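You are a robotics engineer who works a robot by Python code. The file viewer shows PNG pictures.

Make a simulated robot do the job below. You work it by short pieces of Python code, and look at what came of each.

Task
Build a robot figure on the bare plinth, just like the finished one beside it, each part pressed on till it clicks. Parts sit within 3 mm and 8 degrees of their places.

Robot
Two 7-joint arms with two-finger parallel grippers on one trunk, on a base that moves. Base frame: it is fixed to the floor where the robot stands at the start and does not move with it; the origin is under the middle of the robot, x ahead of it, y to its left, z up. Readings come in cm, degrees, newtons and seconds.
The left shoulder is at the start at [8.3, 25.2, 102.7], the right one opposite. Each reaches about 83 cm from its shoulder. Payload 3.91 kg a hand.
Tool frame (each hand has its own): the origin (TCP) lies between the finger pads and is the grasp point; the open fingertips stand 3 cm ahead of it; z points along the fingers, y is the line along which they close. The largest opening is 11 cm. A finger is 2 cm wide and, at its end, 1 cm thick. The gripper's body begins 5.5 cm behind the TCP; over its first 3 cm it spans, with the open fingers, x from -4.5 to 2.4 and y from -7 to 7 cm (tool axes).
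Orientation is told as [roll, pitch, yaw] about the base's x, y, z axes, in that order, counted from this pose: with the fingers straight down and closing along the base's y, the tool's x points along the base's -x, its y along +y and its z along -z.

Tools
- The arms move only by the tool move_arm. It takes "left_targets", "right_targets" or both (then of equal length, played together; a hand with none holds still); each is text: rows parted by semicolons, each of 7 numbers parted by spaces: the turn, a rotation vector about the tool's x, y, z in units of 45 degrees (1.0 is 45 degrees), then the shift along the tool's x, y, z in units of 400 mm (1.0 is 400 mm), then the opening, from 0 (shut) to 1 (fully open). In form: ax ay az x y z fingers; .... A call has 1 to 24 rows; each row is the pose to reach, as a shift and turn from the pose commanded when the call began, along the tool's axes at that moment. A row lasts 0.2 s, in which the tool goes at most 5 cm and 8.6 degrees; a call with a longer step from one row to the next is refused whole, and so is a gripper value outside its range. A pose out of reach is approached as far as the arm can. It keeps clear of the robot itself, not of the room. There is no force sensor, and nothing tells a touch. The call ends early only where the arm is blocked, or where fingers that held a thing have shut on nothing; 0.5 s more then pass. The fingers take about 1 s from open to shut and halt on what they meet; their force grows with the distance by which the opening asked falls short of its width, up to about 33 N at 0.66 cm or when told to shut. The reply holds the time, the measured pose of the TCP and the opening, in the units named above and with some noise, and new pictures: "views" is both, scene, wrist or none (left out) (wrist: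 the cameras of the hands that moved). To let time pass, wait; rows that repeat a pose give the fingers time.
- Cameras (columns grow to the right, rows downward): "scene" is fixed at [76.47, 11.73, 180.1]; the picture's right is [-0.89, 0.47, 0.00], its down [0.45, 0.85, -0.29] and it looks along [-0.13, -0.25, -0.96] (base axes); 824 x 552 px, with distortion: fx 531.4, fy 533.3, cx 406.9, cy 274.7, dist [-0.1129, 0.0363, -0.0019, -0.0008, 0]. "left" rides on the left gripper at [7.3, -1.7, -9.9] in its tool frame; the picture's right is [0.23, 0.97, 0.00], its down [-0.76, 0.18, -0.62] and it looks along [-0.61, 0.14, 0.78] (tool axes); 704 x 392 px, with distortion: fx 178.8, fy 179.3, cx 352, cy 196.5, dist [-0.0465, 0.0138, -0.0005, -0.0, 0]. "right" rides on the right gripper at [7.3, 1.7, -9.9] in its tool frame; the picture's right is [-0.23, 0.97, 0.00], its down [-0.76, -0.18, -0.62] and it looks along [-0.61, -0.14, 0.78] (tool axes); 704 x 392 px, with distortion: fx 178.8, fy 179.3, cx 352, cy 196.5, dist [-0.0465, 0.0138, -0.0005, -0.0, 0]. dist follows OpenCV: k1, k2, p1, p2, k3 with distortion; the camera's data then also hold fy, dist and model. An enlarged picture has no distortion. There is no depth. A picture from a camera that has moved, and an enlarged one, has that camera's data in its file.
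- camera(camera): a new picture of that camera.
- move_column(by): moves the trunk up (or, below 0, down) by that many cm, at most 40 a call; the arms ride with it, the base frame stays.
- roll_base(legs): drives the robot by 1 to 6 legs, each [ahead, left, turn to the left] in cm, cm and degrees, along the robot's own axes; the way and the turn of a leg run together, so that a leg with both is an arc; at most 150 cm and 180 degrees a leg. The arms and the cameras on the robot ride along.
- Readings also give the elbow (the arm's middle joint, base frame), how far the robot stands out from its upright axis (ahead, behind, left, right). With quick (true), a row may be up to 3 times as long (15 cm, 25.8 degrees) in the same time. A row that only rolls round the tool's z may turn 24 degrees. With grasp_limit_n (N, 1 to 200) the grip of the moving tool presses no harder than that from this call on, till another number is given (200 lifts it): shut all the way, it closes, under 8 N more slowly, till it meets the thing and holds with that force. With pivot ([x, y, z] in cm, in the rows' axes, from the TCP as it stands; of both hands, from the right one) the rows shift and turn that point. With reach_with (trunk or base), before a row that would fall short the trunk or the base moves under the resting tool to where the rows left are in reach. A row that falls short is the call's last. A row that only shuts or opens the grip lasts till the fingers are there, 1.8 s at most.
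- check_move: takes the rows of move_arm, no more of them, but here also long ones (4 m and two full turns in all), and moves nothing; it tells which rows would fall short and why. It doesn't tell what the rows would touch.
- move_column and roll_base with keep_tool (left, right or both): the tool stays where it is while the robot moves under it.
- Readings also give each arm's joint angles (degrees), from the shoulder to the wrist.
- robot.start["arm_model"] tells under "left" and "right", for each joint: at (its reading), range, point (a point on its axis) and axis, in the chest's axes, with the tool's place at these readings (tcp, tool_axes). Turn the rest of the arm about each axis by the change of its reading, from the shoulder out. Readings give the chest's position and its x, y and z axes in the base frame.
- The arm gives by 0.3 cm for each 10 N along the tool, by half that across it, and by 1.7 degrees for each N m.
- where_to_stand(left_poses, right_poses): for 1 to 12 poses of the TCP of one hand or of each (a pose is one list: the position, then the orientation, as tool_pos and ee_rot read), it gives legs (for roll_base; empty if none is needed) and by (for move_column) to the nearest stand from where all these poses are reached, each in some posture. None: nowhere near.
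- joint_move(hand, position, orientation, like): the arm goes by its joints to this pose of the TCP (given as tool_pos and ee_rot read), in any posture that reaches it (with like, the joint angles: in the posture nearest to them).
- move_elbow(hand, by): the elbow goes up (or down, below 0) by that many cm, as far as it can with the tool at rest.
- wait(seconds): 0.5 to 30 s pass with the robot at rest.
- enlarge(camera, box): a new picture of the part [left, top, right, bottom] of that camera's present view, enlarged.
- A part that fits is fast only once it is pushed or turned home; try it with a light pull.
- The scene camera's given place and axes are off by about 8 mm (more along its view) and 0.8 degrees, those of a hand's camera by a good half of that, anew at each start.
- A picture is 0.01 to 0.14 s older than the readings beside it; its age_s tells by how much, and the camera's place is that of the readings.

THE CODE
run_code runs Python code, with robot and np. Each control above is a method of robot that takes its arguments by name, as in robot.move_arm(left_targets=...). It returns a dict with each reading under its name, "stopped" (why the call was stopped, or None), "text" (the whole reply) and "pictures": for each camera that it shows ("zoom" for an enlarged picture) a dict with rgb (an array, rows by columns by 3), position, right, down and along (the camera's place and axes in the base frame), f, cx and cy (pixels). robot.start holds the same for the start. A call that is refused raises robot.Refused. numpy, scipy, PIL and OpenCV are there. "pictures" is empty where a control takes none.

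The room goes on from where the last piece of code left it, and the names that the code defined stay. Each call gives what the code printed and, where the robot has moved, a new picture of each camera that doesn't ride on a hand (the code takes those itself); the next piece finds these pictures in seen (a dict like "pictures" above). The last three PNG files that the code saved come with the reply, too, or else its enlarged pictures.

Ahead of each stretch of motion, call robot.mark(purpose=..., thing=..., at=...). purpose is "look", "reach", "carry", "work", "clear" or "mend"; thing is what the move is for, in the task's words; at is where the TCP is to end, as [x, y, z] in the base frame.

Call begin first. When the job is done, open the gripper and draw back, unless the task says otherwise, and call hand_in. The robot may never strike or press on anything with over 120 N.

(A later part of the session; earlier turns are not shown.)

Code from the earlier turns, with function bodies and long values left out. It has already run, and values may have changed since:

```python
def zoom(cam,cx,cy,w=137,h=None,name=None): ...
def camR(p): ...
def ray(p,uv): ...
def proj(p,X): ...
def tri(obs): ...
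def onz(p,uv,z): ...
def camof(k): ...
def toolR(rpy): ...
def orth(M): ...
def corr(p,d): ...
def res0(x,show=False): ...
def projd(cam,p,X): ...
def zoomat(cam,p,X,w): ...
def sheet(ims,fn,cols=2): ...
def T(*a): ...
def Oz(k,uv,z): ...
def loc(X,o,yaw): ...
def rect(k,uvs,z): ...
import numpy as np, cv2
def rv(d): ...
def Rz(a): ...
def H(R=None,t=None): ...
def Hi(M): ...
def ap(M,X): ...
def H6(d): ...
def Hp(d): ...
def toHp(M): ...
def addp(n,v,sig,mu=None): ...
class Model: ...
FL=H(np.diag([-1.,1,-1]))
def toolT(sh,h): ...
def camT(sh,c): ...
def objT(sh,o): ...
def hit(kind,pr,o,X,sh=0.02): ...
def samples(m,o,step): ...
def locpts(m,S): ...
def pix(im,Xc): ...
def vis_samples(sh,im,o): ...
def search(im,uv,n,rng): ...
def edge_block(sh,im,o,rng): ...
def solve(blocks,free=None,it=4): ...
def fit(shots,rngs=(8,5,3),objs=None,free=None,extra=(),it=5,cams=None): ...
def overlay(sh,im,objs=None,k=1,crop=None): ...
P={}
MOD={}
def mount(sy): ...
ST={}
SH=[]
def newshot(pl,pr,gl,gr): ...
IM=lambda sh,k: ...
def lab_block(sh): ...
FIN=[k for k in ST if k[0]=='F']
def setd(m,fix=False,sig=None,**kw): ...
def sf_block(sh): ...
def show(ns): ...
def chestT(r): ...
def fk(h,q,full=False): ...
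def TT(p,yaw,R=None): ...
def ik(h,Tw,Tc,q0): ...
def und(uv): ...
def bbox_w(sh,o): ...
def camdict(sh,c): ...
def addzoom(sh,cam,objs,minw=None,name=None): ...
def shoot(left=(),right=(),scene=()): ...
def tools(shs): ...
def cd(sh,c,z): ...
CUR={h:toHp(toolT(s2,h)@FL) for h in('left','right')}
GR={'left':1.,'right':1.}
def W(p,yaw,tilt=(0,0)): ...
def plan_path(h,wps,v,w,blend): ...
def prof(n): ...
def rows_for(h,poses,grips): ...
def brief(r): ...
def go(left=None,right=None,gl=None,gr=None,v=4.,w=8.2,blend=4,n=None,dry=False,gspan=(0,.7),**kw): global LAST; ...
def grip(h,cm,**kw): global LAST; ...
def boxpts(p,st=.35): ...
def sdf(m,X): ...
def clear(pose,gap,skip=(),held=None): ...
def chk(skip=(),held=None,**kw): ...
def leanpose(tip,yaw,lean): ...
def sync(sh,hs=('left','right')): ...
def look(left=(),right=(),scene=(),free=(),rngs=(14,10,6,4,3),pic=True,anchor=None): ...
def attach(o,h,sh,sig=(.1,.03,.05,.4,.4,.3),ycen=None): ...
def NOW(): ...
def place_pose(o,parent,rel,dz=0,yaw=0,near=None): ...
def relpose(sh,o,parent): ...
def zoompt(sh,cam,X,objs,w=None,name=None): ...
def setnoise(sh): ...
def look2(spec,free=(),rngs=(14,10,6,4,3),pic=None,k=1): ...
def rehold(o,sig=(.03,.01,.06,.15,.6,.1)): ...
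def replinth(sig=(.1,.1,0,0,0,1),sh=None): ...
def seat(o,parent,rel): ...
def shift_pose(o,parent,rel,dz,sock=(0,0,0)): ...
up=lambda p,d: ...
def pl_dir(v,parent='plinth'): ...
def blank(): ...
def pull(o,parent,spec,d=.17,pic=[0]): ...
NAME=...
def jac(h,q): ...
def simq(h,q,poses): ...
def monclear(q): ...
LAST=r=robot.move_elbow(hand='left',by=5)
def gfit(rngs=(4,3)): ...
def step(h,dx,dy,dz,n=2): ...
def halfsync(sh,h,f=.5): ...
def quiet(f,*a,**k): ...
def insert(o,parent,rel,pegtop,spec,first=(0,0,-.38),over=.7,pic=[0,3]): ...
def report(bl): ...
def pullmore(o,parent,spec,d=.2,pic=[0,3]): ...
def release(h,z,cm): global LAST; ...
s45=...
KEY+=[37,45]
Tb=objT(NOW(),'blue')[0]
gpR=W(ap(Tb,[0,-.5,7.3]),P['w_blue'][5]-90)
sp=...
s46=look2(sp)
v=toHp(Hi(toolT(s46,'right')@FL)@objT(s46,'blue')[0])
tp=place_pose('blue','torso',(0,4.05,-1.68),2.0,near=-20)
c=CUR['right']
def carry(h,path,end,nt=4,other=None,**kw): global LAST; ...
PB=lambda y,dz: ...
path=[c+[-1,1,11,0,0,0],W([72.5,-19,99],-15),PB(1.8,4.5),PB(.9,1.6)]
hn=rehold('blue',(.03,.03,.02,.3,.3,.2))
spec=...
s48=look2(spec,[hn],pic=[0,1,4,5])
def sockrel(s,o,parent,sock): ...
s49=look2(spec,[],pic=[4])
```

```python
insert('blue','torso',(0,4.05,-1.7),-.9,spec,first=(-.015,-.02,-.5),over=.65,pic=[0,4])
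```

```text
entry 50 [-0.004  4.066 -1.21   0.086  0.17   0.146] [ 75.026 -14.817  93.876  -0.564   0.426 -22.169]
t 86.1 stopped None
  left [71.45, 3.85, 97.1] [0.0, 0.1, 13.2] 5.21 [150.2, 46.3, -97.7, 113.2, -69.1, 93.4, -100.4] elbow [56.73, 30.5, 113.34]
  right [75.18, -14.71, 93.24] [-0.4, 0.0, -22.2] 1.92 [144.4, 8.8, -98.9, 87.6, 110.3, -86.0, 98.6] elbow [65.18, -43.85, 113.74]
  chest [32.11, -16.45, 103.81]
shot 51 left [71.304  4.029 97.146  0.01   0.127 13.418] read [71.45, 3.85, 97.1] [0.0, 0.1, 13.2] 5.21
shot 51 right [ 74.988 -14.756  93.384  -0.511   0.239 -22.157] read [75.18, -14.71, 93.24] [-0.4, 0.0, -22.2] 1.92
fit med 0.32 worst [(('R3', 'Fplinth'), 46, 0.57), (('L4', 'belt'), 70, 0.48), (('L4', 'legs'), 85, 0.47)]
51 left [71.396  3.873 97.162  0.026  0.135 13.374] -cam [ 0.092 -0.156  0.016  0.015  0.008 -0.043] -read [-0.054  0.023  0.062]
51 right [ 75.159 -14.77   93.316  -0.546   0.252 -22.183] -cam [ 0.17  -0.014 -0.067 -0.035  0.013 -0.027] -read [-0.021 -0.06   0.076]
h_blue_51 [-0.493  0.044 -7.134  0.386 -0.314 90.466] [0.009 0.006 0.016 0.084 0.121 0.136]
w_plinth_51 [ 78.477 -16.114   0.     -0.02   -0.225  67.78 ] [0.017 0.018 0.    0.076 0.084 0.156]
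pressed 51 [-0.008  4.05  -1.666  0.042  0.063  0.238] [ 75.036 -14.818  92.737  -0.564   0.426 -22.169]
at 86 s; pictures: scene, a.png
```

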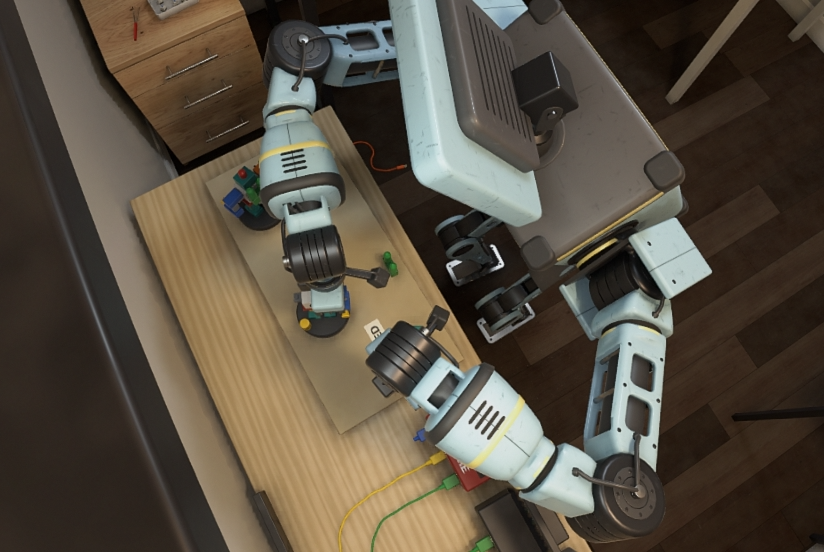

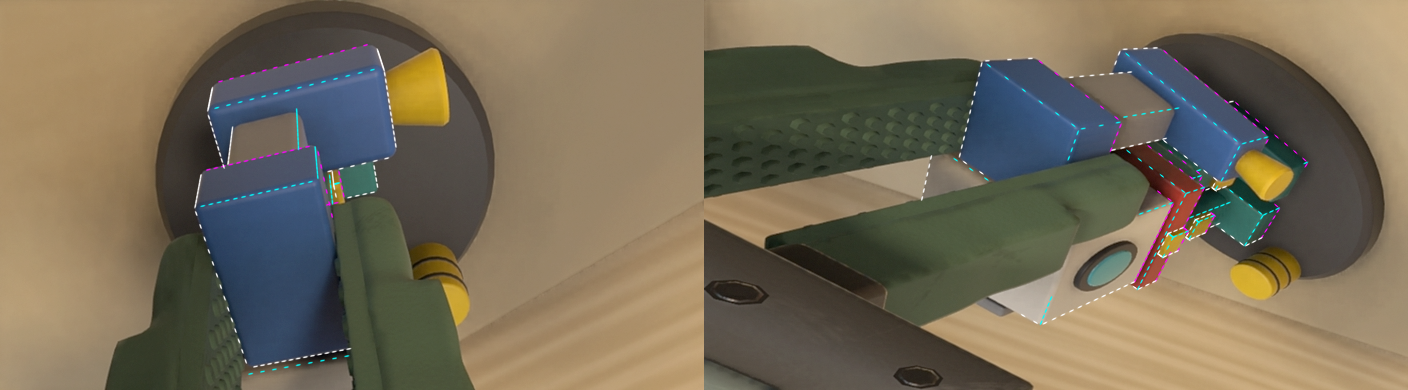

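```python
def pull(o,parent,spec,d=.17,pic=[0]):
    h=ST[o][1][1];a=toHp(toolT(SH[-1],h)@FL);c=CUR[h].copy();c[2]=a[2]+d
    robot.mark(purpose='work',thing='light pull on the '+NAME[o],at=c[:3].round(1).tolist())
    go(**{h:[c]},n=3)
    hn=rehold(o,(.02,.02,.04,.2,.3,.2));pn=replinth((.15,.15,.2,1.,1.,1))
    s=look2(spec,[hn,pn],pic=pic);print('rel',relpose(s,o,parent),'hand rose',toolT(s,h)[2,3]-a[2]);return a[2]
zs=pull('blue','torso',spec,d=.36,pic=[0,4])
```

```text
t 87.0 stopped None
  left [71.56, 3.97, 97.16] [0.0, 0.2, 13.2] 5.21 [150.3, 46.3, -97.6, 113.2, -69.0, 93.4, -100.4] elbow [56.73, 30.5, 113.34]
  right [75.04, -14.81, 93.55] [-1.0, 0.5, -22.0] 1.92 [144.5, 8.7, -98.6, 87.2, 110.9, -86.8, 98.4] elbow [65.3, -43.73, 113.74]
  chest [32.23, -16.44, 103.81]
shot 52 left [71.378  3.931 97.225 -0.008  0.12  13.206] read [71.56, 3.97, 97.16] [0.0, 0.2, 13.2] 5.21
shot 52 right [ 74.987 -14.773  93.619  -0.798   0.777 -22.131] read [75.04, -14.81, 93.55] [-1.0, 0.5, -22.0] 1.92
fit med 0.39 worst [(('L4', 'belt'), 71, 0.54), (('R3', 'Flegs'), 123, 0.51), (('L4', 'blue'), 94, 0.51)]
52 left [71.448  3.912 97.147 -0.01   0.118 13.251] -cam [ 0.07  -0.02  -0.078 -0.001 -0.002  0.045] -read [-0.112 -0.058 -0.013]
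52 right [ 75.099 -14.803  93.465  -0.776   0.797 -22.101] -cam [ 0.112 -0.03  -0.155  0.021  0.02   0.03 ] -read [ 0.059  0.007 -0.085]
h_blue_52 [-0.495  0.042 -7.126  0.345 -0.329 90.459] [0.009 0.006 0.015 0.083 0.115 0.136]
w_plinth_52 [ 78.281 -16.216   0.142  -0.39    0.2    67.663] [0.019 0.02  0.033 0.079 0.09  0.158]
rel [-0.018  4.035 -1.665  0.192  0.018  0.43 ] hand rose 0.148223978048577
at 87 s; pictures: scene, a.png
```

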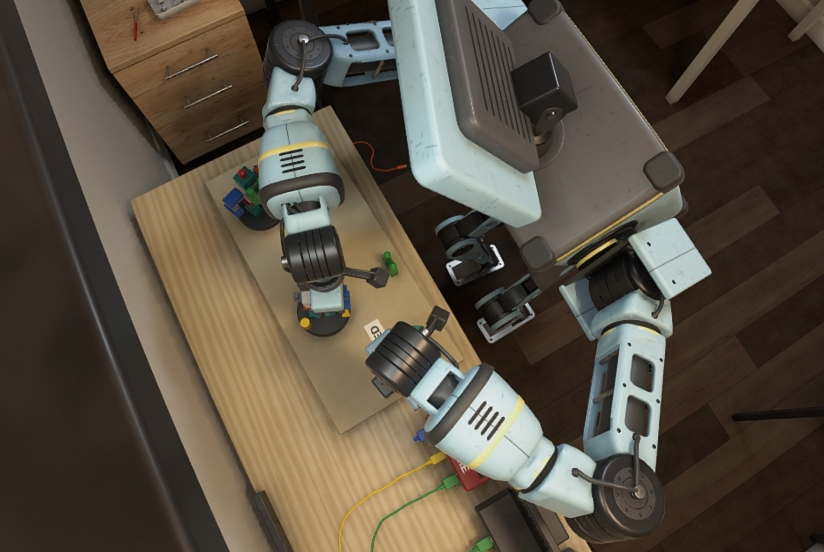

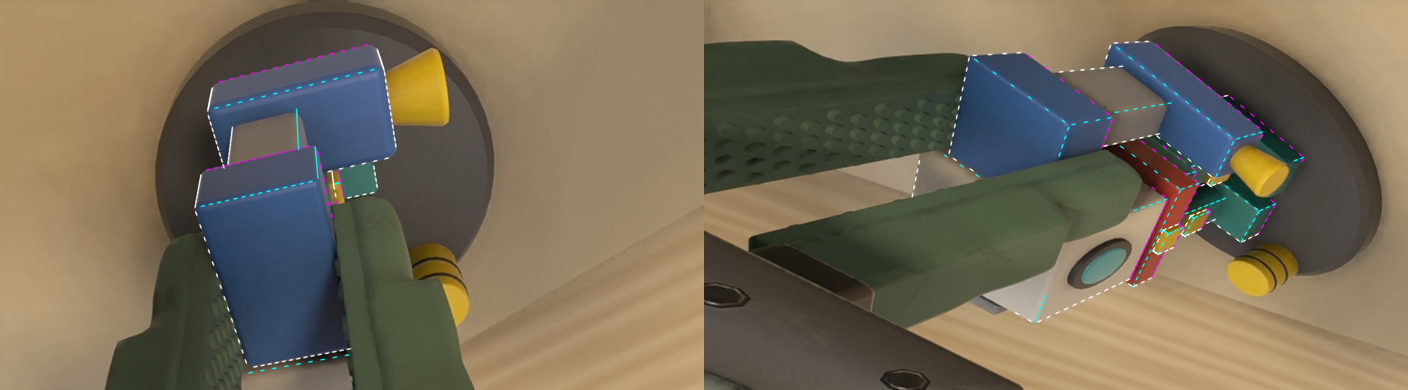

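```python
robot.mark(purpose='clear',thing='blue arm',at=[70,-40,101])
release('right',93.22,3.8)
seat('blue','torso',(0,4.05,-1.67));pn=replinth((.15,.15,0,0,0,1))
To=objT(NOW(),'orange')[0];gpL=W(ap(To,[0,.5,7.3]),P['w_orange'][5]-270);print(gpL)
halfsync(s48,'left')
pr_=[up(CUR['right'],7),W([70,-40,101],0)];pl_=[up(gpL,2.6)]
chk(right=pr_,left=pl_,blend=2.5,v=3.6)
qs=simq('left',LAST['left_joint angles'],np.linspace(CUR['left'],gpL,6));print([monclear(q) for q in qs][-2:]);assert monclear(qs[-1])[0]>9
robot.mark(purpose='reach',thing='orange arm',at=gpL[:3].round(1).tolist())
go(right=pr_,left=pl_,blend=2.5,v=3.6)
print(monclear(np.array(LAST['left_joint angles'])))
s53=look2([('left','orange'),('left','head'),('left','plinth',['barrel','legs']),('right',['torso','blue'],['legs','belt']),('right','plinth',['legs','barrel','lamp']),('right',FIN),('scene',['plinth','torso'],['legs','belt','barrel','blue'])],[pn,'r_blue','r_belt'],pic=[0,2,3,6]);print(CUR['left'],clear(gpL,5))
```

```text
t 87.9 stopped None
  left [71.56, 3.97, 97.15] [0.0, 0.2, 13.2] 5.21 [150.3, 46.3, -97.6, 113.2, -69.0, 93.4, -100.4] elbow [56.73, 30.5, 113.34]
  right [75.32, -14.77, 93.26] [-1.0, 0.5, -22.7] 3.82 [144.3, 8.8, -98.8, 87.2, 110.6, -86.5, 98.8] elbow [65.54, -43.69, 113.78]
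  chest [32.23, -16.44, 103.81]
[71.939  3.895 86.42   0.     0.    13.415]
left 11 rows [('orange', (2.11, 10)), ('head', (7.37, 10)), ('blue', (10.25, 10))]
right 11 rows [('torso', (0.47, 0)), ('blue', (0.92, 0)), ('belt', (3.89, 0)), ('legs', (5.05, 1)), ('Forange', (7.38, 10))]
hands apart 19.0
[(np.float64(11.0), array([ 57.6,  31.2, 109.7])), (np.float64(9.8), array([ 57.9,  31.2, 108.8]))]
t 90.6 stopped None
  left [72.0, 3.84, 89.06] [-0.1, 0.1, 13.3] 5.21 [143.2, 46.8, -103.0, 116.5, -78.0, 85.1, -99.0] elbow [57.5, 31.12, 110.16]
  right [69.95, -39.9, 101.16] [-0.2, 0.2, 0.0] 3.82 [151.9, 51.2, -91.9, 113.4, 114.0, -100.9, 64.4] elbow [54.65, -65.75, 113.39]
  chest [32.25, -16.36, 103.76]
(np.float64(11.4), array([ 57.6,  31.1, 110. ]))
shot 53 left [71.953  3.815 88.937 -0.051  0.085 13.218] read [72.0, 3.84, 89.06] [-0.1, 0.1, 13.3] 5.21
shot 53 right [ 69.865 -39.818 101.168  -0.07    0.193  -0.047] read [69.95, -39.9, 101.16] [-0.2, 0.2, 0.0] 3.82
fit med 0.36 worst [(('R5', 'Fbelt'), 25, 1.17), (('R3', 'legs'), 153, 0.63), (('R4', 'legs'), 183, 0.62)]
53 left [71.932  3.782 88.909 -0.034  0.132 13.352] -cam [-0.021 -0.033 -0.028  0.017  0.047  0.134] -read [-0.068 -0.058 -0.151]
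53 right [ 69.89  -39.935 101.197  -0.047   0.129  -0.017] -cam [ 0.025 -0.117  0.03   0.024 -0.063  0.03 ] -read [-0.06  -0.035  0.037]
w_plinth_53 [ 78.279 -16.159   0.      0.      0.     67.781] [0.003 0.004 0.    0.    0.    0.076]
r_blue [-0.004  4.049 -1.674  0.073 -0.038  0.29 ] [0.013 0.007 0.01  0.103 0.141 0.213]
r_belt [ 0.078 -0.024  6.025  0.001 -0.004 -0.276] [0.012 0.009 0.021 0.194 0.197 0.332]
[71.939  3.895 89.02   0.     0.    13.415] [('orange', 1.55), ('head', 6.16), ('blue', 9.42)]
at 91 s; pictures: scene, a.png
```

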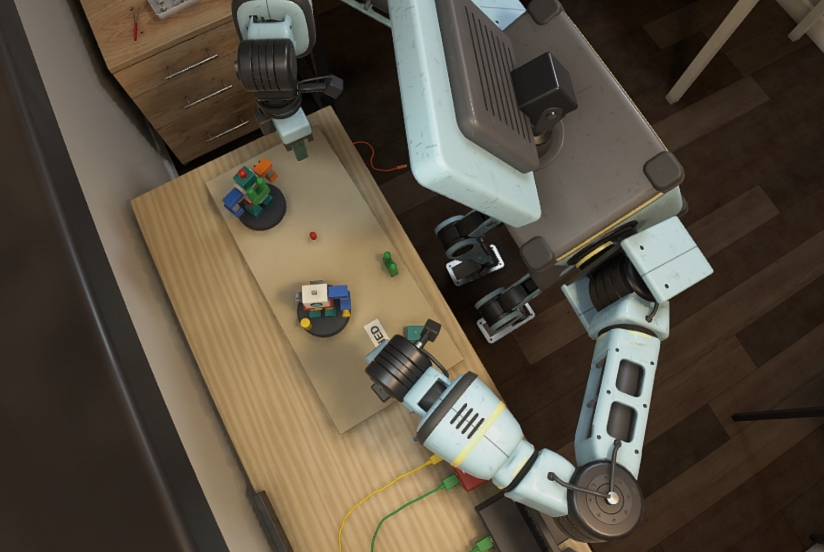

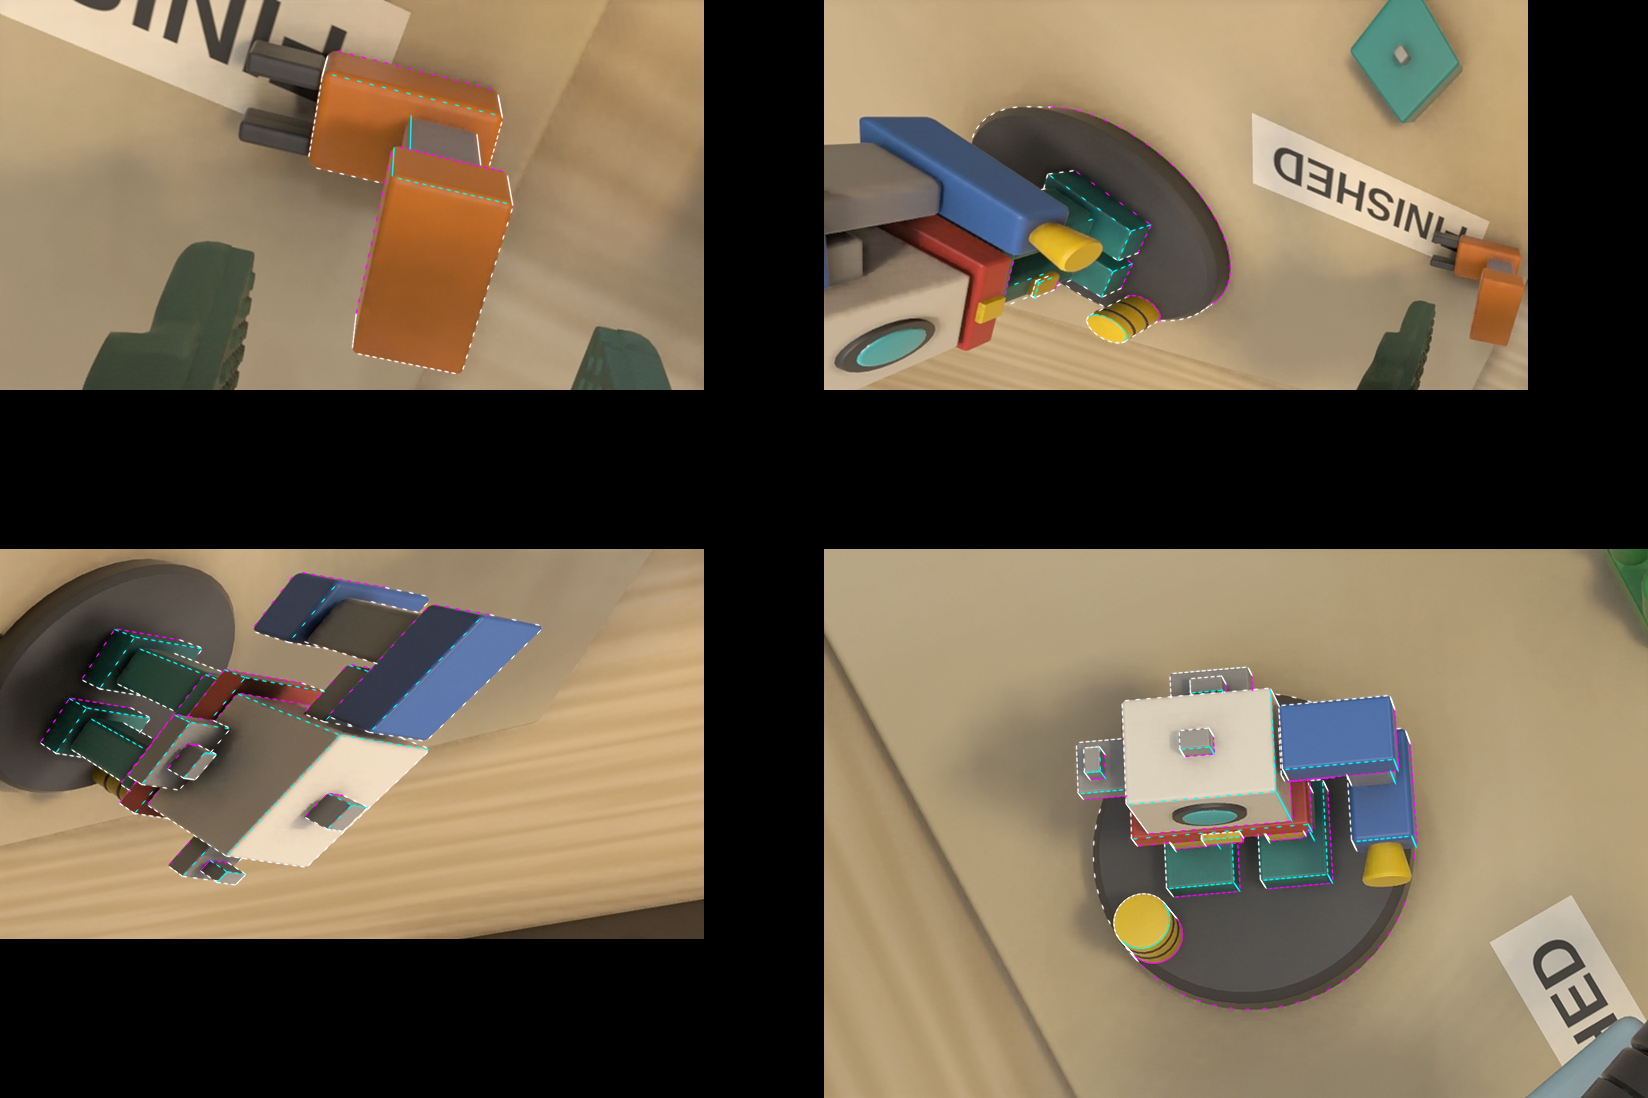

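```python
KEY+=[53];gfit();show(['z0','w_orange','m_left']);z0=P['z0'][0]
To=objT(NOW(),'orange')[0];gpL=W(ap(To,[0,.5,7.27]),P['w_orange'][5]-270)
halfsync(s53,'left',.7)
go(left=[gpL],v=1.5);print(monclear(np.array(LAST['left_joint angles'])))
sp=[('left','orange'),('left','head'),('left','plinth',['barrel','legs'])]
s54=look2(sp)
v=toHp(Hi(toolT(s54,'left')@FL)@objT(s54,'orange')[0]);print(v);assert abs(v[1])<.2
grip('left',0)
hn=attach('orange','left',s54,sig=(.04,.06,.03,.5,.4,.3),ycen=0)
s55=look2(sp,[hn],pic=[0])
PB=lambda y,dz:place_pose('orange','torso',(0,-4.05-y,-1.7),dz,near=150)
c=CUR['left'];path=[c+[1,-1,12,0,0,15],W([83,-10,100],105),PB(1.8,4.5),PB(.9,1.6)];print(path[-1])
chk(left=path,held='orange',blend=3,v=3.6);print(clear(PB(.12,1.12),1.93,held='orange'))
PO,G=go(left=path,dry=True,blend=3,v=3.6);qs=simq('left',LAST['left_joint angles'],PO['left']);print([float(monclear(q)[0]) for q in qs],qs[-1],np.max(qs,0),np.min(qs,0))
```

```text
z0 [79.122] [0.031]
w_orange [ 71.457   3.782   0.      0.      0.    283.463] [0.025 0.022 0.    0.    0.    0.101]
m_left [ 0.1   -0.018 -0.754 -0.145  0.33  -0.162] [0.012 0.02  0.033 0.032 0.038 0.036]
t 91.7 stopped None
  left [71.97, 3.89, 86.42] [0.0, 0.2, 13.3] 5.21 [140.3, 47.0, -104.2, 117.0, -81.2, 83.0, -98.5] elbow [57.92, 31.17, 108.78]
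  right [69.98, -39.89, 101.16] [-0.2, 0.2, -0.1] 3.82 [151.8, 51.1, -91.9, 113.4, 114.0, -101.0, 64.5] elbow [54.65, -65.75, 113.39]
  chest [32.26, -16.37, 103.77]
(np.float64(9.8), array([ 57.9,  31.2, 108.8]))
shot 54 left [72.007  3.836 86.313  0.018  0.238 13.209] read [71.97, 3.89, 86.42] [0.0, 0.2, 13.3] 5.21
shot 54 right [ 69.776 -39.882 101.255  -0.112   0.223  -0.177] read [69.98, -39.89, 101.16] [-0.2, 0.2, -0.1] 3.82
fit med 0.45 worst [(('L2', 'legs'), 78, 0.65), (('L1', 'head'), 91, 0.45), (('L2', 'barrel'), 34, 0.45)]
54 left [71.985  3.879 86.409 -0.044  0.21  13.303] -cam [-0.022  0.043  0.096 -0.061 -0.028  0.094] -read [ 0.015 -0.011 -0.011]
54 right [ 69.888 -39.886 101.203  -0.112   0.223  -0.177] -cam [ 0.112 -0.004 -0.052  0.     0.     0.   ] -read [-0.092  0.004  0.043]
[ -0.509   0.027  -7.289  -0.006  -0.215 -89.84 ]
t 92.5 stopped None
  left [71.94, 3.88, 86.41] [-0.4, -0.2, 13.8] 1.9 [140.3, 47.2, -104.2, 117.4, -81.6, 82.7, -97.9] elbow [57.84, 31.0, 108.4]
  right [69.97, -39.89, 101.16] [-0.2, 0.2, -0.1] 3.82 [151.9, 51.1, -91.9, 113.4, 114.0, -101.0, 64.5] elbow [54.65, -65.75, 113.39]
  chest [32.26, -16.37, 103.77]
before closing [ -0.509   0.027  -7.289  -0.006  -0.215 -89.84 ]
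shot 55 left [72.028  3.783 86.376 -0.239 -0.261 13.819] read [71.94, 3.88, 86.41] [-0.4, -0.2, 13.8] 1.9
shot 55 right [ 69.776 -39.882 101.255  -0.112   0.223  -0.177] read [69.97, -39.89, 101.16] [-0.2, 0.2, -0.1] 3.82
fit med 0.41 worst [(('L1', 'head'), 91, 0.5), (('L2', 'legs'), 78, 0.46), (('L0', 'orange'), 163, 0.41)]
55 left [71.946  3.875 86.415 -0.251 -0.253 13.801] -cam [-0.082  0.092  0.039 -0.012  0.008 -0.018] -read [ 0.006 -0.005  0.005]
55 right [ 69.883 -39.886 101.203  -0.112   0.223  -0.177] -cam [ 0.107 -0.004 -0.052  0.     0.     0.   ] -read [-0.087  0.004  0.043]
h_orange_54 [ -0.516   0.026  -7.248   0.401  -0.094 -90.211] [0.012 0.007 0.019 0.111 0.162 0.193]
[ 82.372 -17.805  95.024   0.162  -0.226 158.3  ]
left 21 rows [('torso', (0.84, 20)), ('belt', (2.09, 20)), ('legs', (2.73, 20)), ('head', (4.82, 0)), ('blue', (5.7, 11))]
hands apart 25.4
[('torso', 0.32), ('belt', 1.3), ('legs', 1.83)]
[10.6, 12.3, 14.4, 16.1, 16.5, 16.7, 17.1, 17.5, 18.1, 18.7, 19.5, 20.2, 21.0, 21.7, 22.3, 22.9, 23.6, 24.2, 24.7, 24.8, 24.4] [ 151.584    1.286 -113.382   67.902  -56.277   81.629   36.572] [152.753  46.655 -98.728 116.696 -55.6    92.839  36.572] [ 141.635    0.469 -113.382   64.107  -79.725   81.629  -96.703]
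at 93 s; pictures: scene, a.png
```

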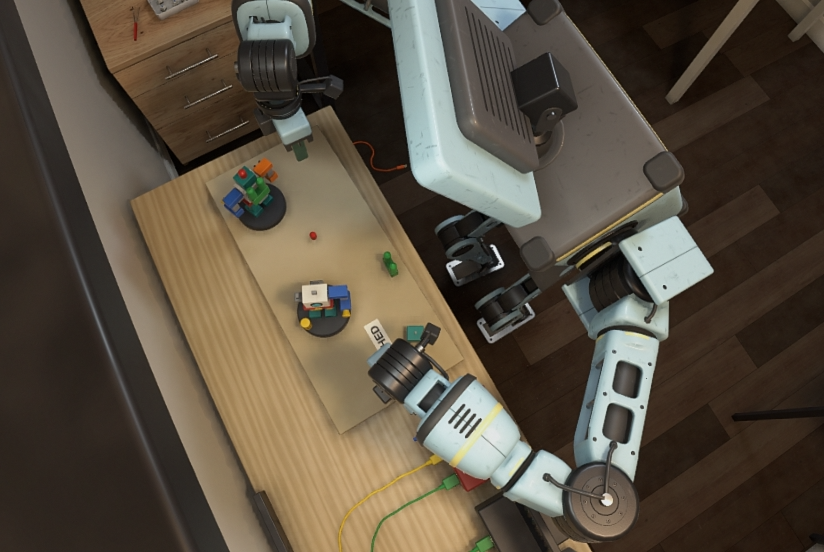

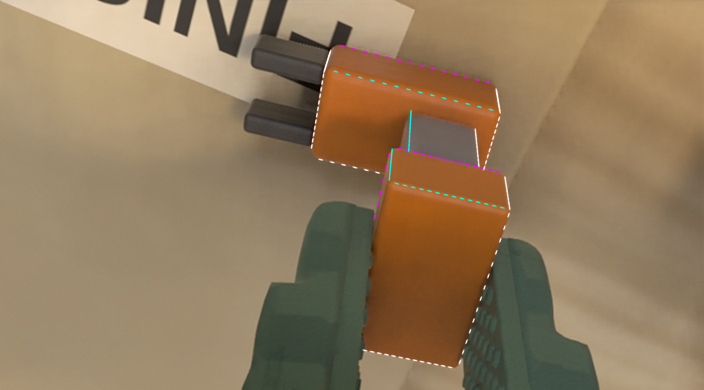

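```python
robot.mark(purpose='carry',thing='orange arm',at=PB(0,0)[:3].round(1).tolist())
carry('left',path,PB(.12,1.15),nt=3,blend=3,v=3.6)
hn=rehold('orange',(.03,.03,.02,.3,.3,.2))
spec=[('left','orange',['torso','belt','legs']),('left','torso',['orange','belt','blue']),('left','plinth',['barrel','legs','belt']),('left',['Fplinth','lamp'],['Flegs']),('right',['torso','orange'],['legs','belt','blue']),('right','plinth',['barrel','legs']),('right',FIN)]
s56=look2(spec,[hn],pic=[0,1,4,2]);print(relpose(s56,'orange','torso'),CUR['left'])
print(sockrel(s56,'orange','torso',[0,.85,4.2]))
```

```text
t 97.7 stopped None
  left [81.87, -17.58, 94.82] [-0.2, 0.5, 158.5] 1.9 [152.1, 2.4, -113.6, 70.7, -56.5, 80.4, 37.9] elbow [63.82, 7.12, 117.19]
  right [69.95, -39.96, 101.15] [-0.2, 0.2, -0.1] 3.82 [151.7, 51.2, -92.0, 113.5, 113.8, -100.8, 64.5] elbow [54.65, -65.75, 113.39]
  chest [32.23, -16.45, 103.71]
shot 56 left [ 81.732 -17.461  94.789   0.071  -0.481 158.32 ] read [81.87, -17.58, 94.82] [-0.2, 0.5, 158.5] 1.9
shot 56 right [ 69.943 -39.845 101.056  -0.151   0.142  -0.069] read [69.95, -39.96, 101.15] [-0.2, 0.2, -0.1] 3.82
fit med 0.42 worst [(('R6', 'Fbelt'), 24, 1.09), (('R4', 'belt'), 48, 0.65), (('R4', 'orange'), 74, 0.59)]
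56 left [ 81.772 -17.584  94.758   0.013  -0.499 158.395] -cam [ 0.04  -0.124 -0.032 -0.058 -0.018  0.074] -read [-0.098 -0.004 -0.062]
56 right [ 69.931 -39.888 101.106  -0.121   0.171  -0.074] -cam [-0.012 -0.043  0.05   0.03   0.029 -0.005] -read [-0.019  0.072 -0.044]
h_orange_56 [ -0.533   0.035  -7.227   0.545   0.02  -90.345] [0.009 0.007 0.012 0.092 0.127 0.143]
[-0.031 -4.367 -0.341 -0.425  0.18  -0.042] [ 81.648 -17.516  94.573   0.162  -0.226 158.3  ]
[-0.018 -3.486  3.853]
at 98 s; pictures: scene, a.png
```

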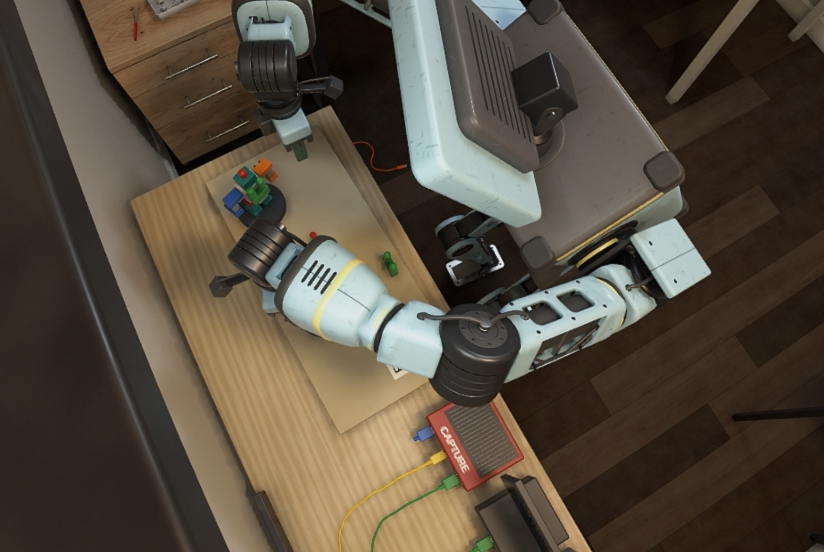

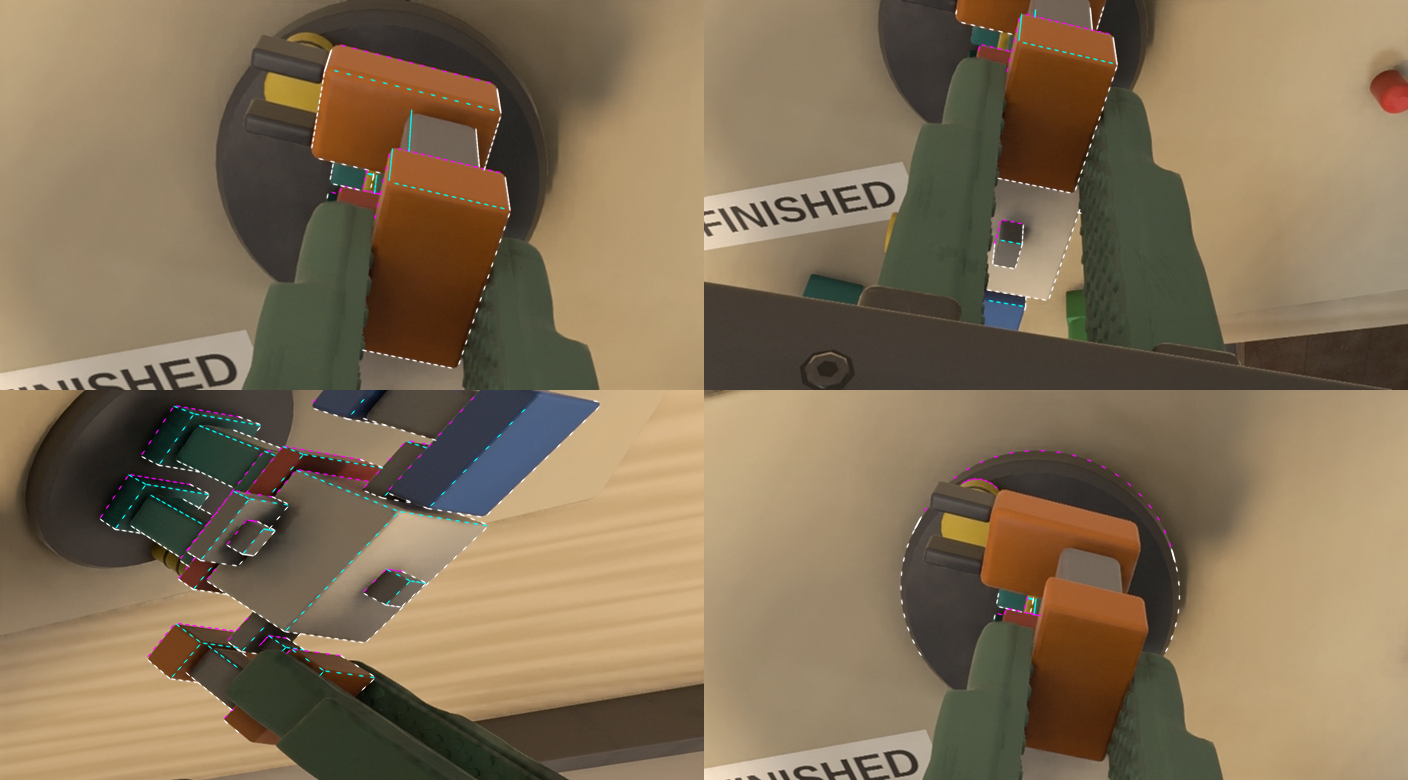

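```python
step('left',.015,.26,-.42,n=3)
s57=look2(spec,[],pic=[4]);print(sockrel(s57,'orange','torso',[0,.85,4.2]),CUR['left'])
```

```text
t 98.5 stopped None
  left [81.65, -17.33, 94.21] [-0.2, 0.6, 158.4] 1.9 [151.9, 2.9, -113.9, 72.2, -56.9, 79.5, 38.6] elbow [64.16, 7.68, 117.16]
  right [69.95, -39.95, 101.15] [-0.2, 0.2, -0.1] 3.82 [151.7, 51.2, -92.0, 113.5, 113.8, -100.8, 64.5] elbow [54.65, -65.75, 113.39]
  chest [32.23, -16.45, 103.71]
shot 57 left [ 81.592 -17.441  94.252   0.081  -0.54  158.333] read [81.65, -17.33, 94.21] [-0.2, 0.6, 158.4] 1.9
shot 57 right [ 69.944 -39.845 101.057  -0.151   0.14   -0.069] read [69.95, -39.95, 101.15] [-0.2, 0.2, -0.1] 3.82
fit med 0.42 worst [(('L0', 'legs'), 20, 1.12), (('R6', 'Fbelt'), 25, 1.06), (('L2', 'legs'), 18, 0.74)]
57 left [ 81.478 -17.457  94.188  -0.001  -0.546 158.374] -cam [-0.113 -0.016 -0.064 -0.082 -0.006  0.041] -read [-0.172 -0.127 -0.022]
57 right [ 69.942 -39.893 101.096  -0.116   0.182  -0.072] -cam [-0.001 -0.048  0.04   0.035  0.041 -0.002] -read [-0.008  0.057 -0.054]
[-0.007 -3.167  3.283] [ 81.413 -17.403  94.153   0.162  -0.226 158.3  ]
at 99 s; pictures: scene, a.png
```

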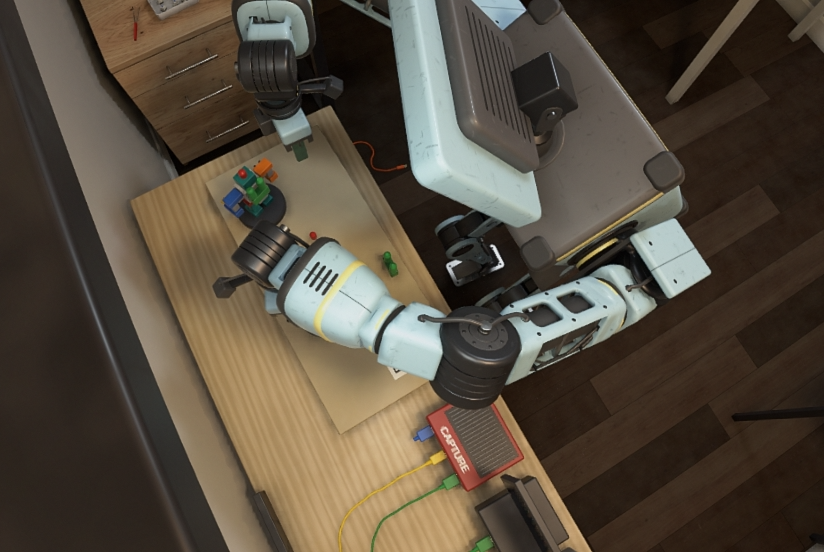

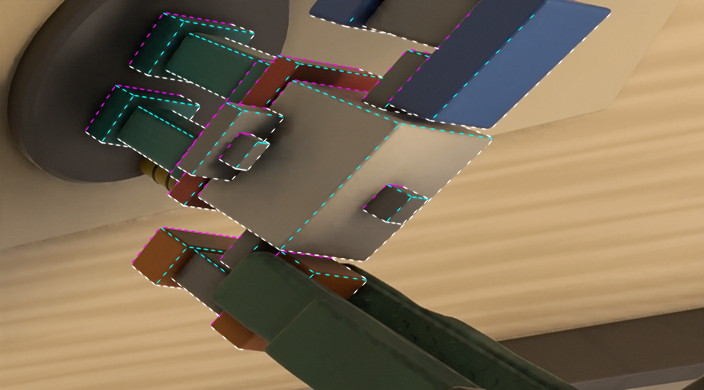

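```python
insert('orange','torso',(0,-4.05,-1.7),-.9,spec,first=(0,-.015,-.35),over=.65,pic=[0,4])
```

```text
entry 58 [-0.007 -4.07  -1.118 -0.479  0.196 -0.056] [ 81.427 -17.409  93.803   0.162  -0.226 158.3  ]
t 100.4 stopped None
  left [81.61, -17.57, 93.44] [-0.2, 0.3, 158.5] 1.9 [151.1, 2.8, -114.1, 72.1, -57.4, 79.0, 38.7] elbow [64.36, 7.64, 116.82]
  right [69.9, -39.96, 101.18] [-0.2, 0.2, -0.1] 3.82 [151.7, 51.2, -92.0, 113.5, 113.8, -100.8, 64.5] elbow [54.65, -65.75, 113.39]
  chest [32.16, -16.45, 103.64]
shot 59 left [ 81.499 -17.442  93.322   0.124  -0.309 158.476] read [81.61, -17.57, 93.44] [-0.2, 0.3, 158.5] 1.9
shot 59 right [ 69.786 -39.868 101.077  -0.174   0.139   0.019] read [69.9, -39.96, 101.18] [-0.2, 0.2, -0.1] 3.82
fit med 0.42 worst [(('R6', 'Fbelt'), 25, 1.04), (('R4', 'belt'), 51, 0.69), (('L0', 'legs'), 30, 0.63)]
59 left [ 81.505 -17.474  93.398   0.06   -0.34  158.479] -cam [ 0.006 -0.032  0.076 -0.064 -0.031  0.003] -read [-0.105  0.096 -0.042]
59 right [ 69.89  -39.913 101.122  -0.097   0.162  -0.009] -cam [ 0.104 -0.045  0.045  0.077  0.023 -0.027] -read [-0.01   0.047 -0.058]
h_orange_59 [ -0.536   0.028  -7.21    0.534   0.12  -90.424] [0.009 0.006 0.016 0.088 0.135 0.142]
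w_plinth_59 [ 78.253 -16.139   0.      0.076   0.026  67.848] [0.02  0.017 0.    0.053 0.06  0.109]
pressed 59 [-0.023 -4.084 -1.681 -0.411  0.246 -0.165] [ 81.417 -17.401  92.571   0.162  -0.226 158.3  ]
at 100 s; pictures: scene, a.png
```

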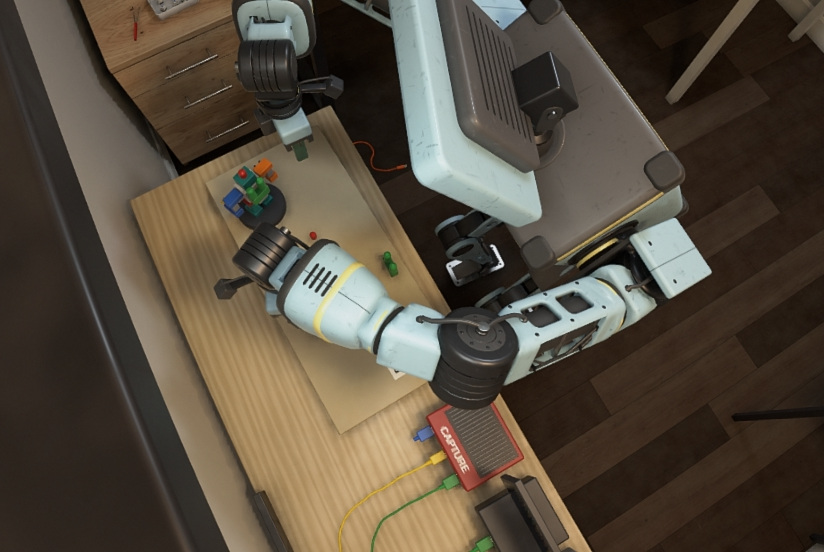

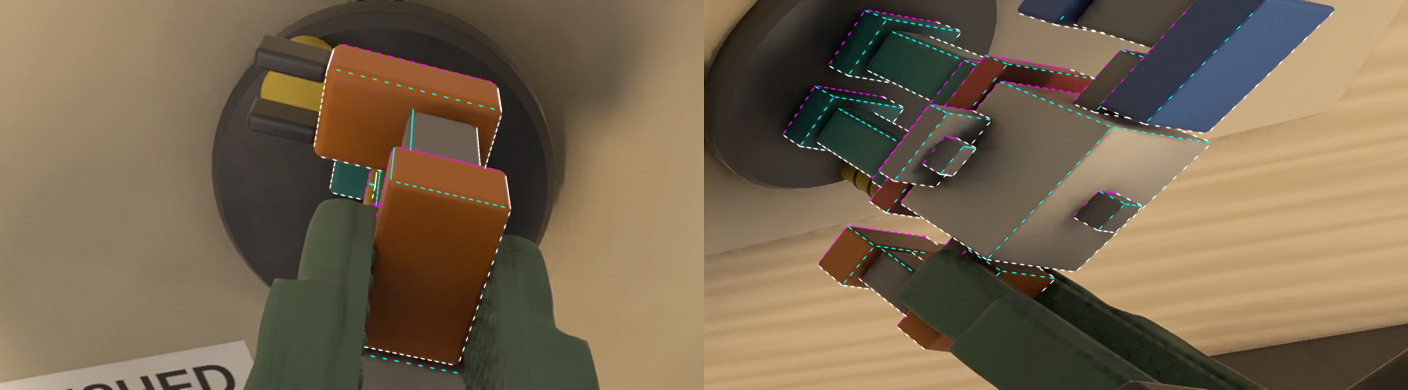

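```python
zs=pull('orange','torso',spec,d=.25,pic=[0,4])
```

```text
t 101.3 stopped None
  left [81.62, -17.41, 93.69] [-0.2, 0.6, 158.4] 1.9 [151.4, 3.1, -114.0, 72.6, -57.5, 78.9, 38.9] elbow [64.15, 7.96, 116.89]
  right [69.97, -39.95, 101.15] [-0.2, 0.2, -0.1] 3.82 [151.7, 51.2, -92.0, 113.5, 113.8, -100.8, 64.5] elbow [54.65, -65.75, 113.39]
  chest [32.38, -16.48, 103.79]
shot 60 left [ 81.53  -17.466  93.632   0.043  -0.538 158.403] read [81.62, -17.41, 93.69] [-0.2, 0.6, 158.4] 1.9
shot 60 right [ 69.826 -39.897 101.007  -0.107   0.127  -0.07 ] read [69.97, -39.95, 101.15] [-0.2, 0.2, -0.1] 3.82
fit med 0.4 worst [(('R6', 'Fbelt'), 24, 0.95), (('R4', 'belt'), 51, 0.63), (('R6', 'Flegs'), 83, 0.55)]
60 left [ 81.514 -17.427  93.577   0.014  -0.556 158.424] -cam [-0.017  0.04  -0.054 -0.029 -0.018  0.021] -read [-0.106 -0.017 -0.113]
60 right [ 69.93  -39.894 101.105  -0.055   0.156  -0.085] -cam [ 0.104  0.004  0.098  0.052  0.029 -0.015] -read [-0.04   0.056 -0.045]
h_orange_60 [ -0.536   0.026  -7.202   0.514   0.094 -90.434] [0.009 0.006 0.015 0.087 0.129 0.141]
w_plinth_60 [ 78.407 -16.161   0.142  -0.269  -0.647  67.8  ] [0.021 0.017 0.025 0.06  0.061 0.11 ]
rel [-0.012 -4.043 -1.687  0.151  0.118 -0.181] hand rose 0.17913486526710187
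at 101 s; pictures: scene, a.png
```

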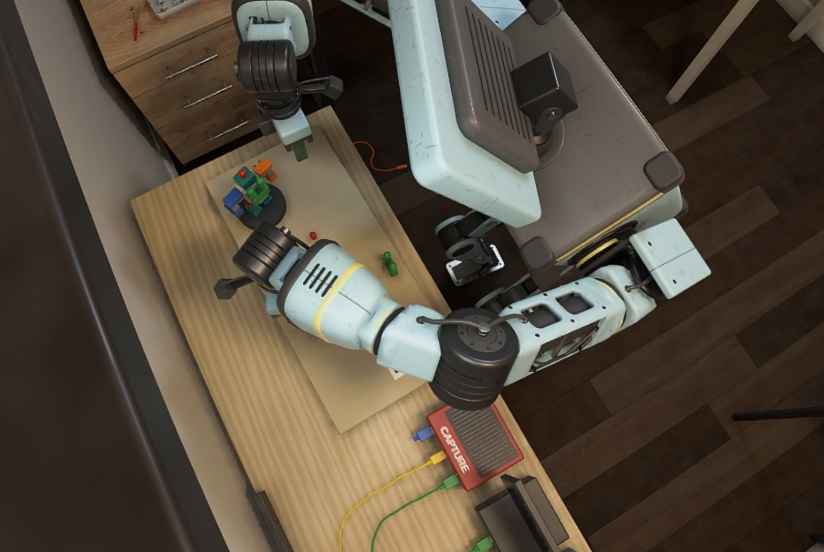

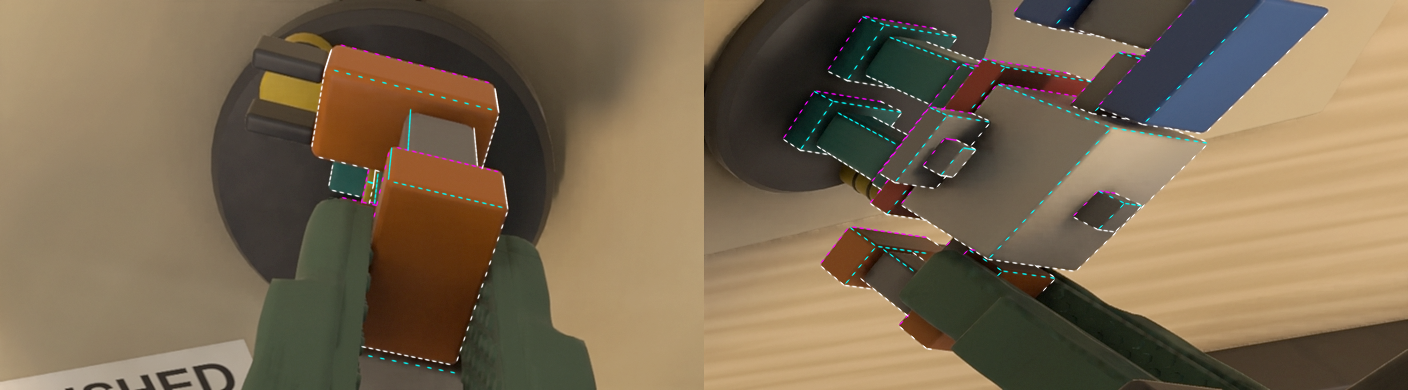

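```python
robot.mark(purpose='clear',thing='orange arm',at=[81.4,-17.4,100])
release('left',93.15,3.8)
seat('orange','torso',(0,-4.05,-1.68));pn=replinth((.15,.15,0,0,0,1))
b=P['w_head'];gpL=W([b[0],b[1],z0+3.6],b[5]-90);print(gpL)
path=[up(CUR['left'],7),W([68,-6,99],155),up(gpL,3.6)]
chk(left=path,gl=5.4,gspan=(.3,.8),blend=2.5,v=3.6)
PO,G=go(left=path+[gpL],dry=True,blend=2.5,v=3.6);qs=simq('left',LAST['left_joint angles'],PO['left']);print([float(monclear(q)[0]) for q in qs],qs[-1],np.max(qs,0),np.min(qs,0));print(clear(gpL,5.4))
```

```text
t 102.2 stopped None
  left [81.61, -17.45, 93.09] [-0.2, 0.1, 158.3] 3.82 [151.0, 2.9, -114.1, 72.4, -57.5, 79.0, 38.9] elbow [64.07, 8.04, 116.53]
  right [69.95, -39.95, 101.16] [-0.2, 0.2, -0.1] 3.82 [151.7, 51.2, -92.0, 113.5, 113.8, -100.8, 64.5] elbow [54.65, -65.75, 113.39]
  chest [32.36, -16.48, 103.8]
[ 64.769  -3.508  82.722   0.      0.    153.019]
left 12 rows [('torso', (0.33, 0)), ('orange', (0.92, 0)), ('head', (2.27, 11)), ('blue', (3.76, 11)), ('legs', (3.82, 0))]
hands apart 25.3
[24.0, 24.7, 24.9, 24.2, 23.7, 23.4, 23.2, 22.6, 21.7, 20.6, 19.2, 17.9, 17.3] [ 155.237   29.801 -125.273  128.778  -78.775   59.814   60.511] [ 165.971   31.361 -110.866  128.801  -54.036   85.025   60.511] [ 152.11     2.878 -125.273   70.21   -78.775   59.814   37.542]
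[('head', 1.15), ('blue', 2.21), ('torso', 4.17)]
at 102 s; pictures: scene
```

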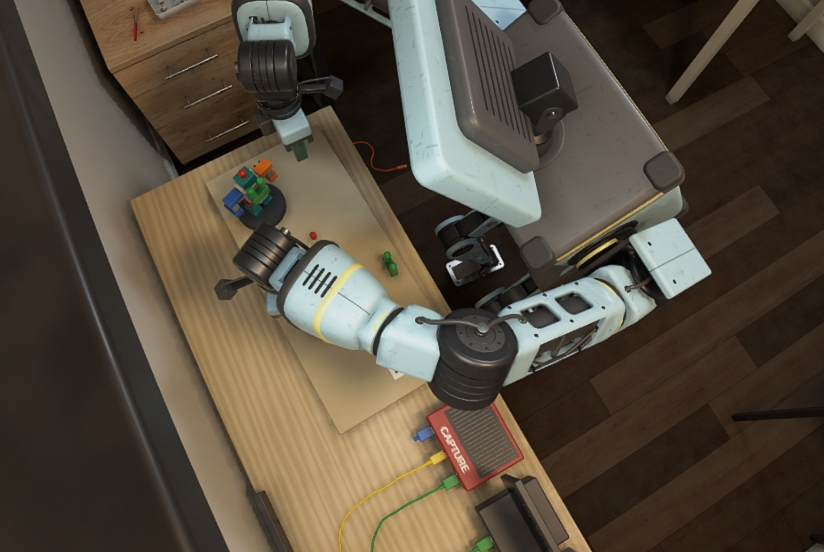

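```python
robot.mark(purpose='reach',thing='head',at=gpL[:3].round(1).tolist())
go(left=path,gl=5.4,gspan=(.3,.8),blend=2.5,v=3.6);print(monclear(np.array(LAST['left_joint angles'])))
s61=look2([('left','head'),('left','pack'),('left','f+left'),('left','f-left'),('right',['torso','orange','blue'],['legs','belt']),('right','plinth',['legs','barrel','lamp']),('right',FIN),('scene',['plinth','orange','blue'],['legs','belt','barrel','torso'])],[pn,'r_orange','r_belt','r_blue'],pic=[0,1,4,7]);print(CUR['left'])
```

```text
t 105.1 stopped None
  left [64.95, -3.42, 86.2] [-0.3, 0.1, 153.4] 5.4 [143.8, 36.8, -105.8, 128.2, -80.1, 77.7, 61.7] elbow [61.07, 26.61, 111.38]
  right [69.95, -39.96, 101.15] [-0.2, 0.2, -0.1] 3.82 [151.7, 51.2, -92.0, 113.5, 113.8, -100.8, 64.5] elbow [54.65, -65.75, 113.39]
  chest [32.37, -16.48, 103.78]
(np.float64(12.7), array([ 61. ,  26.4, 111.3]))
shot 61 left [ 64.878  -3.527  86.114   0.057  -0.22  153.446] read [64.95, -3.42, 86.2] [-0.3, 0.1, 153.4] 5.4
shot 61 right [ 69.818 -39.907 101.008  -0.102   0.116  -0.077] read [69.95, -39.96, 101.15] [-0.2, 0.2, -0.1] 3.82
fit med 0.37 worst [(('L3', 'f-left'), 31, 1.25), (('R6', 'Fbelt'), 25, 1.07), (('L0', 'head'), 135, 0.89)]
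61 left [ 64.84   -3.541  86.193   0.105  -0.217 153.472] -cam [-0.038 -0.013  0.079  0.048  0.003  0.026] -read [-0.11  -0.121 -0.007]
61 right [ 69.918 -39.897 101.092  -0.101   0.126  -0.084] -cam [ 0.101  0.01   0.084  0.001  0.009 -0.007] -read [-0.032  0.063 -0.058]
w_plinth_61 [ 78.39  -16.185   0.      0.      0.     67.793] [0.003 0.005 0.    0.    0.    0.082]
r_orange [ 0.004 -4.05  -1.699 -0.095 -0.061 -0.216] [0.013 0.009 0.012 0.123 0.145 0.28 ]
r_belt [ 0.084  0.002  6.025 -0.015  0.007 -0.064] [0.012 0.01  0.021 0.194 0.197 0.349]
r_blue [-0.005  4.042 -1.68  -0.032 -0.043  0.295] [0.013 0.008 0.011 0.11  0.143 0.229]
[ 64.769  -3.508  86.322   0.      0.    153.019]
at 105 s; pictures: scene, a.png
```

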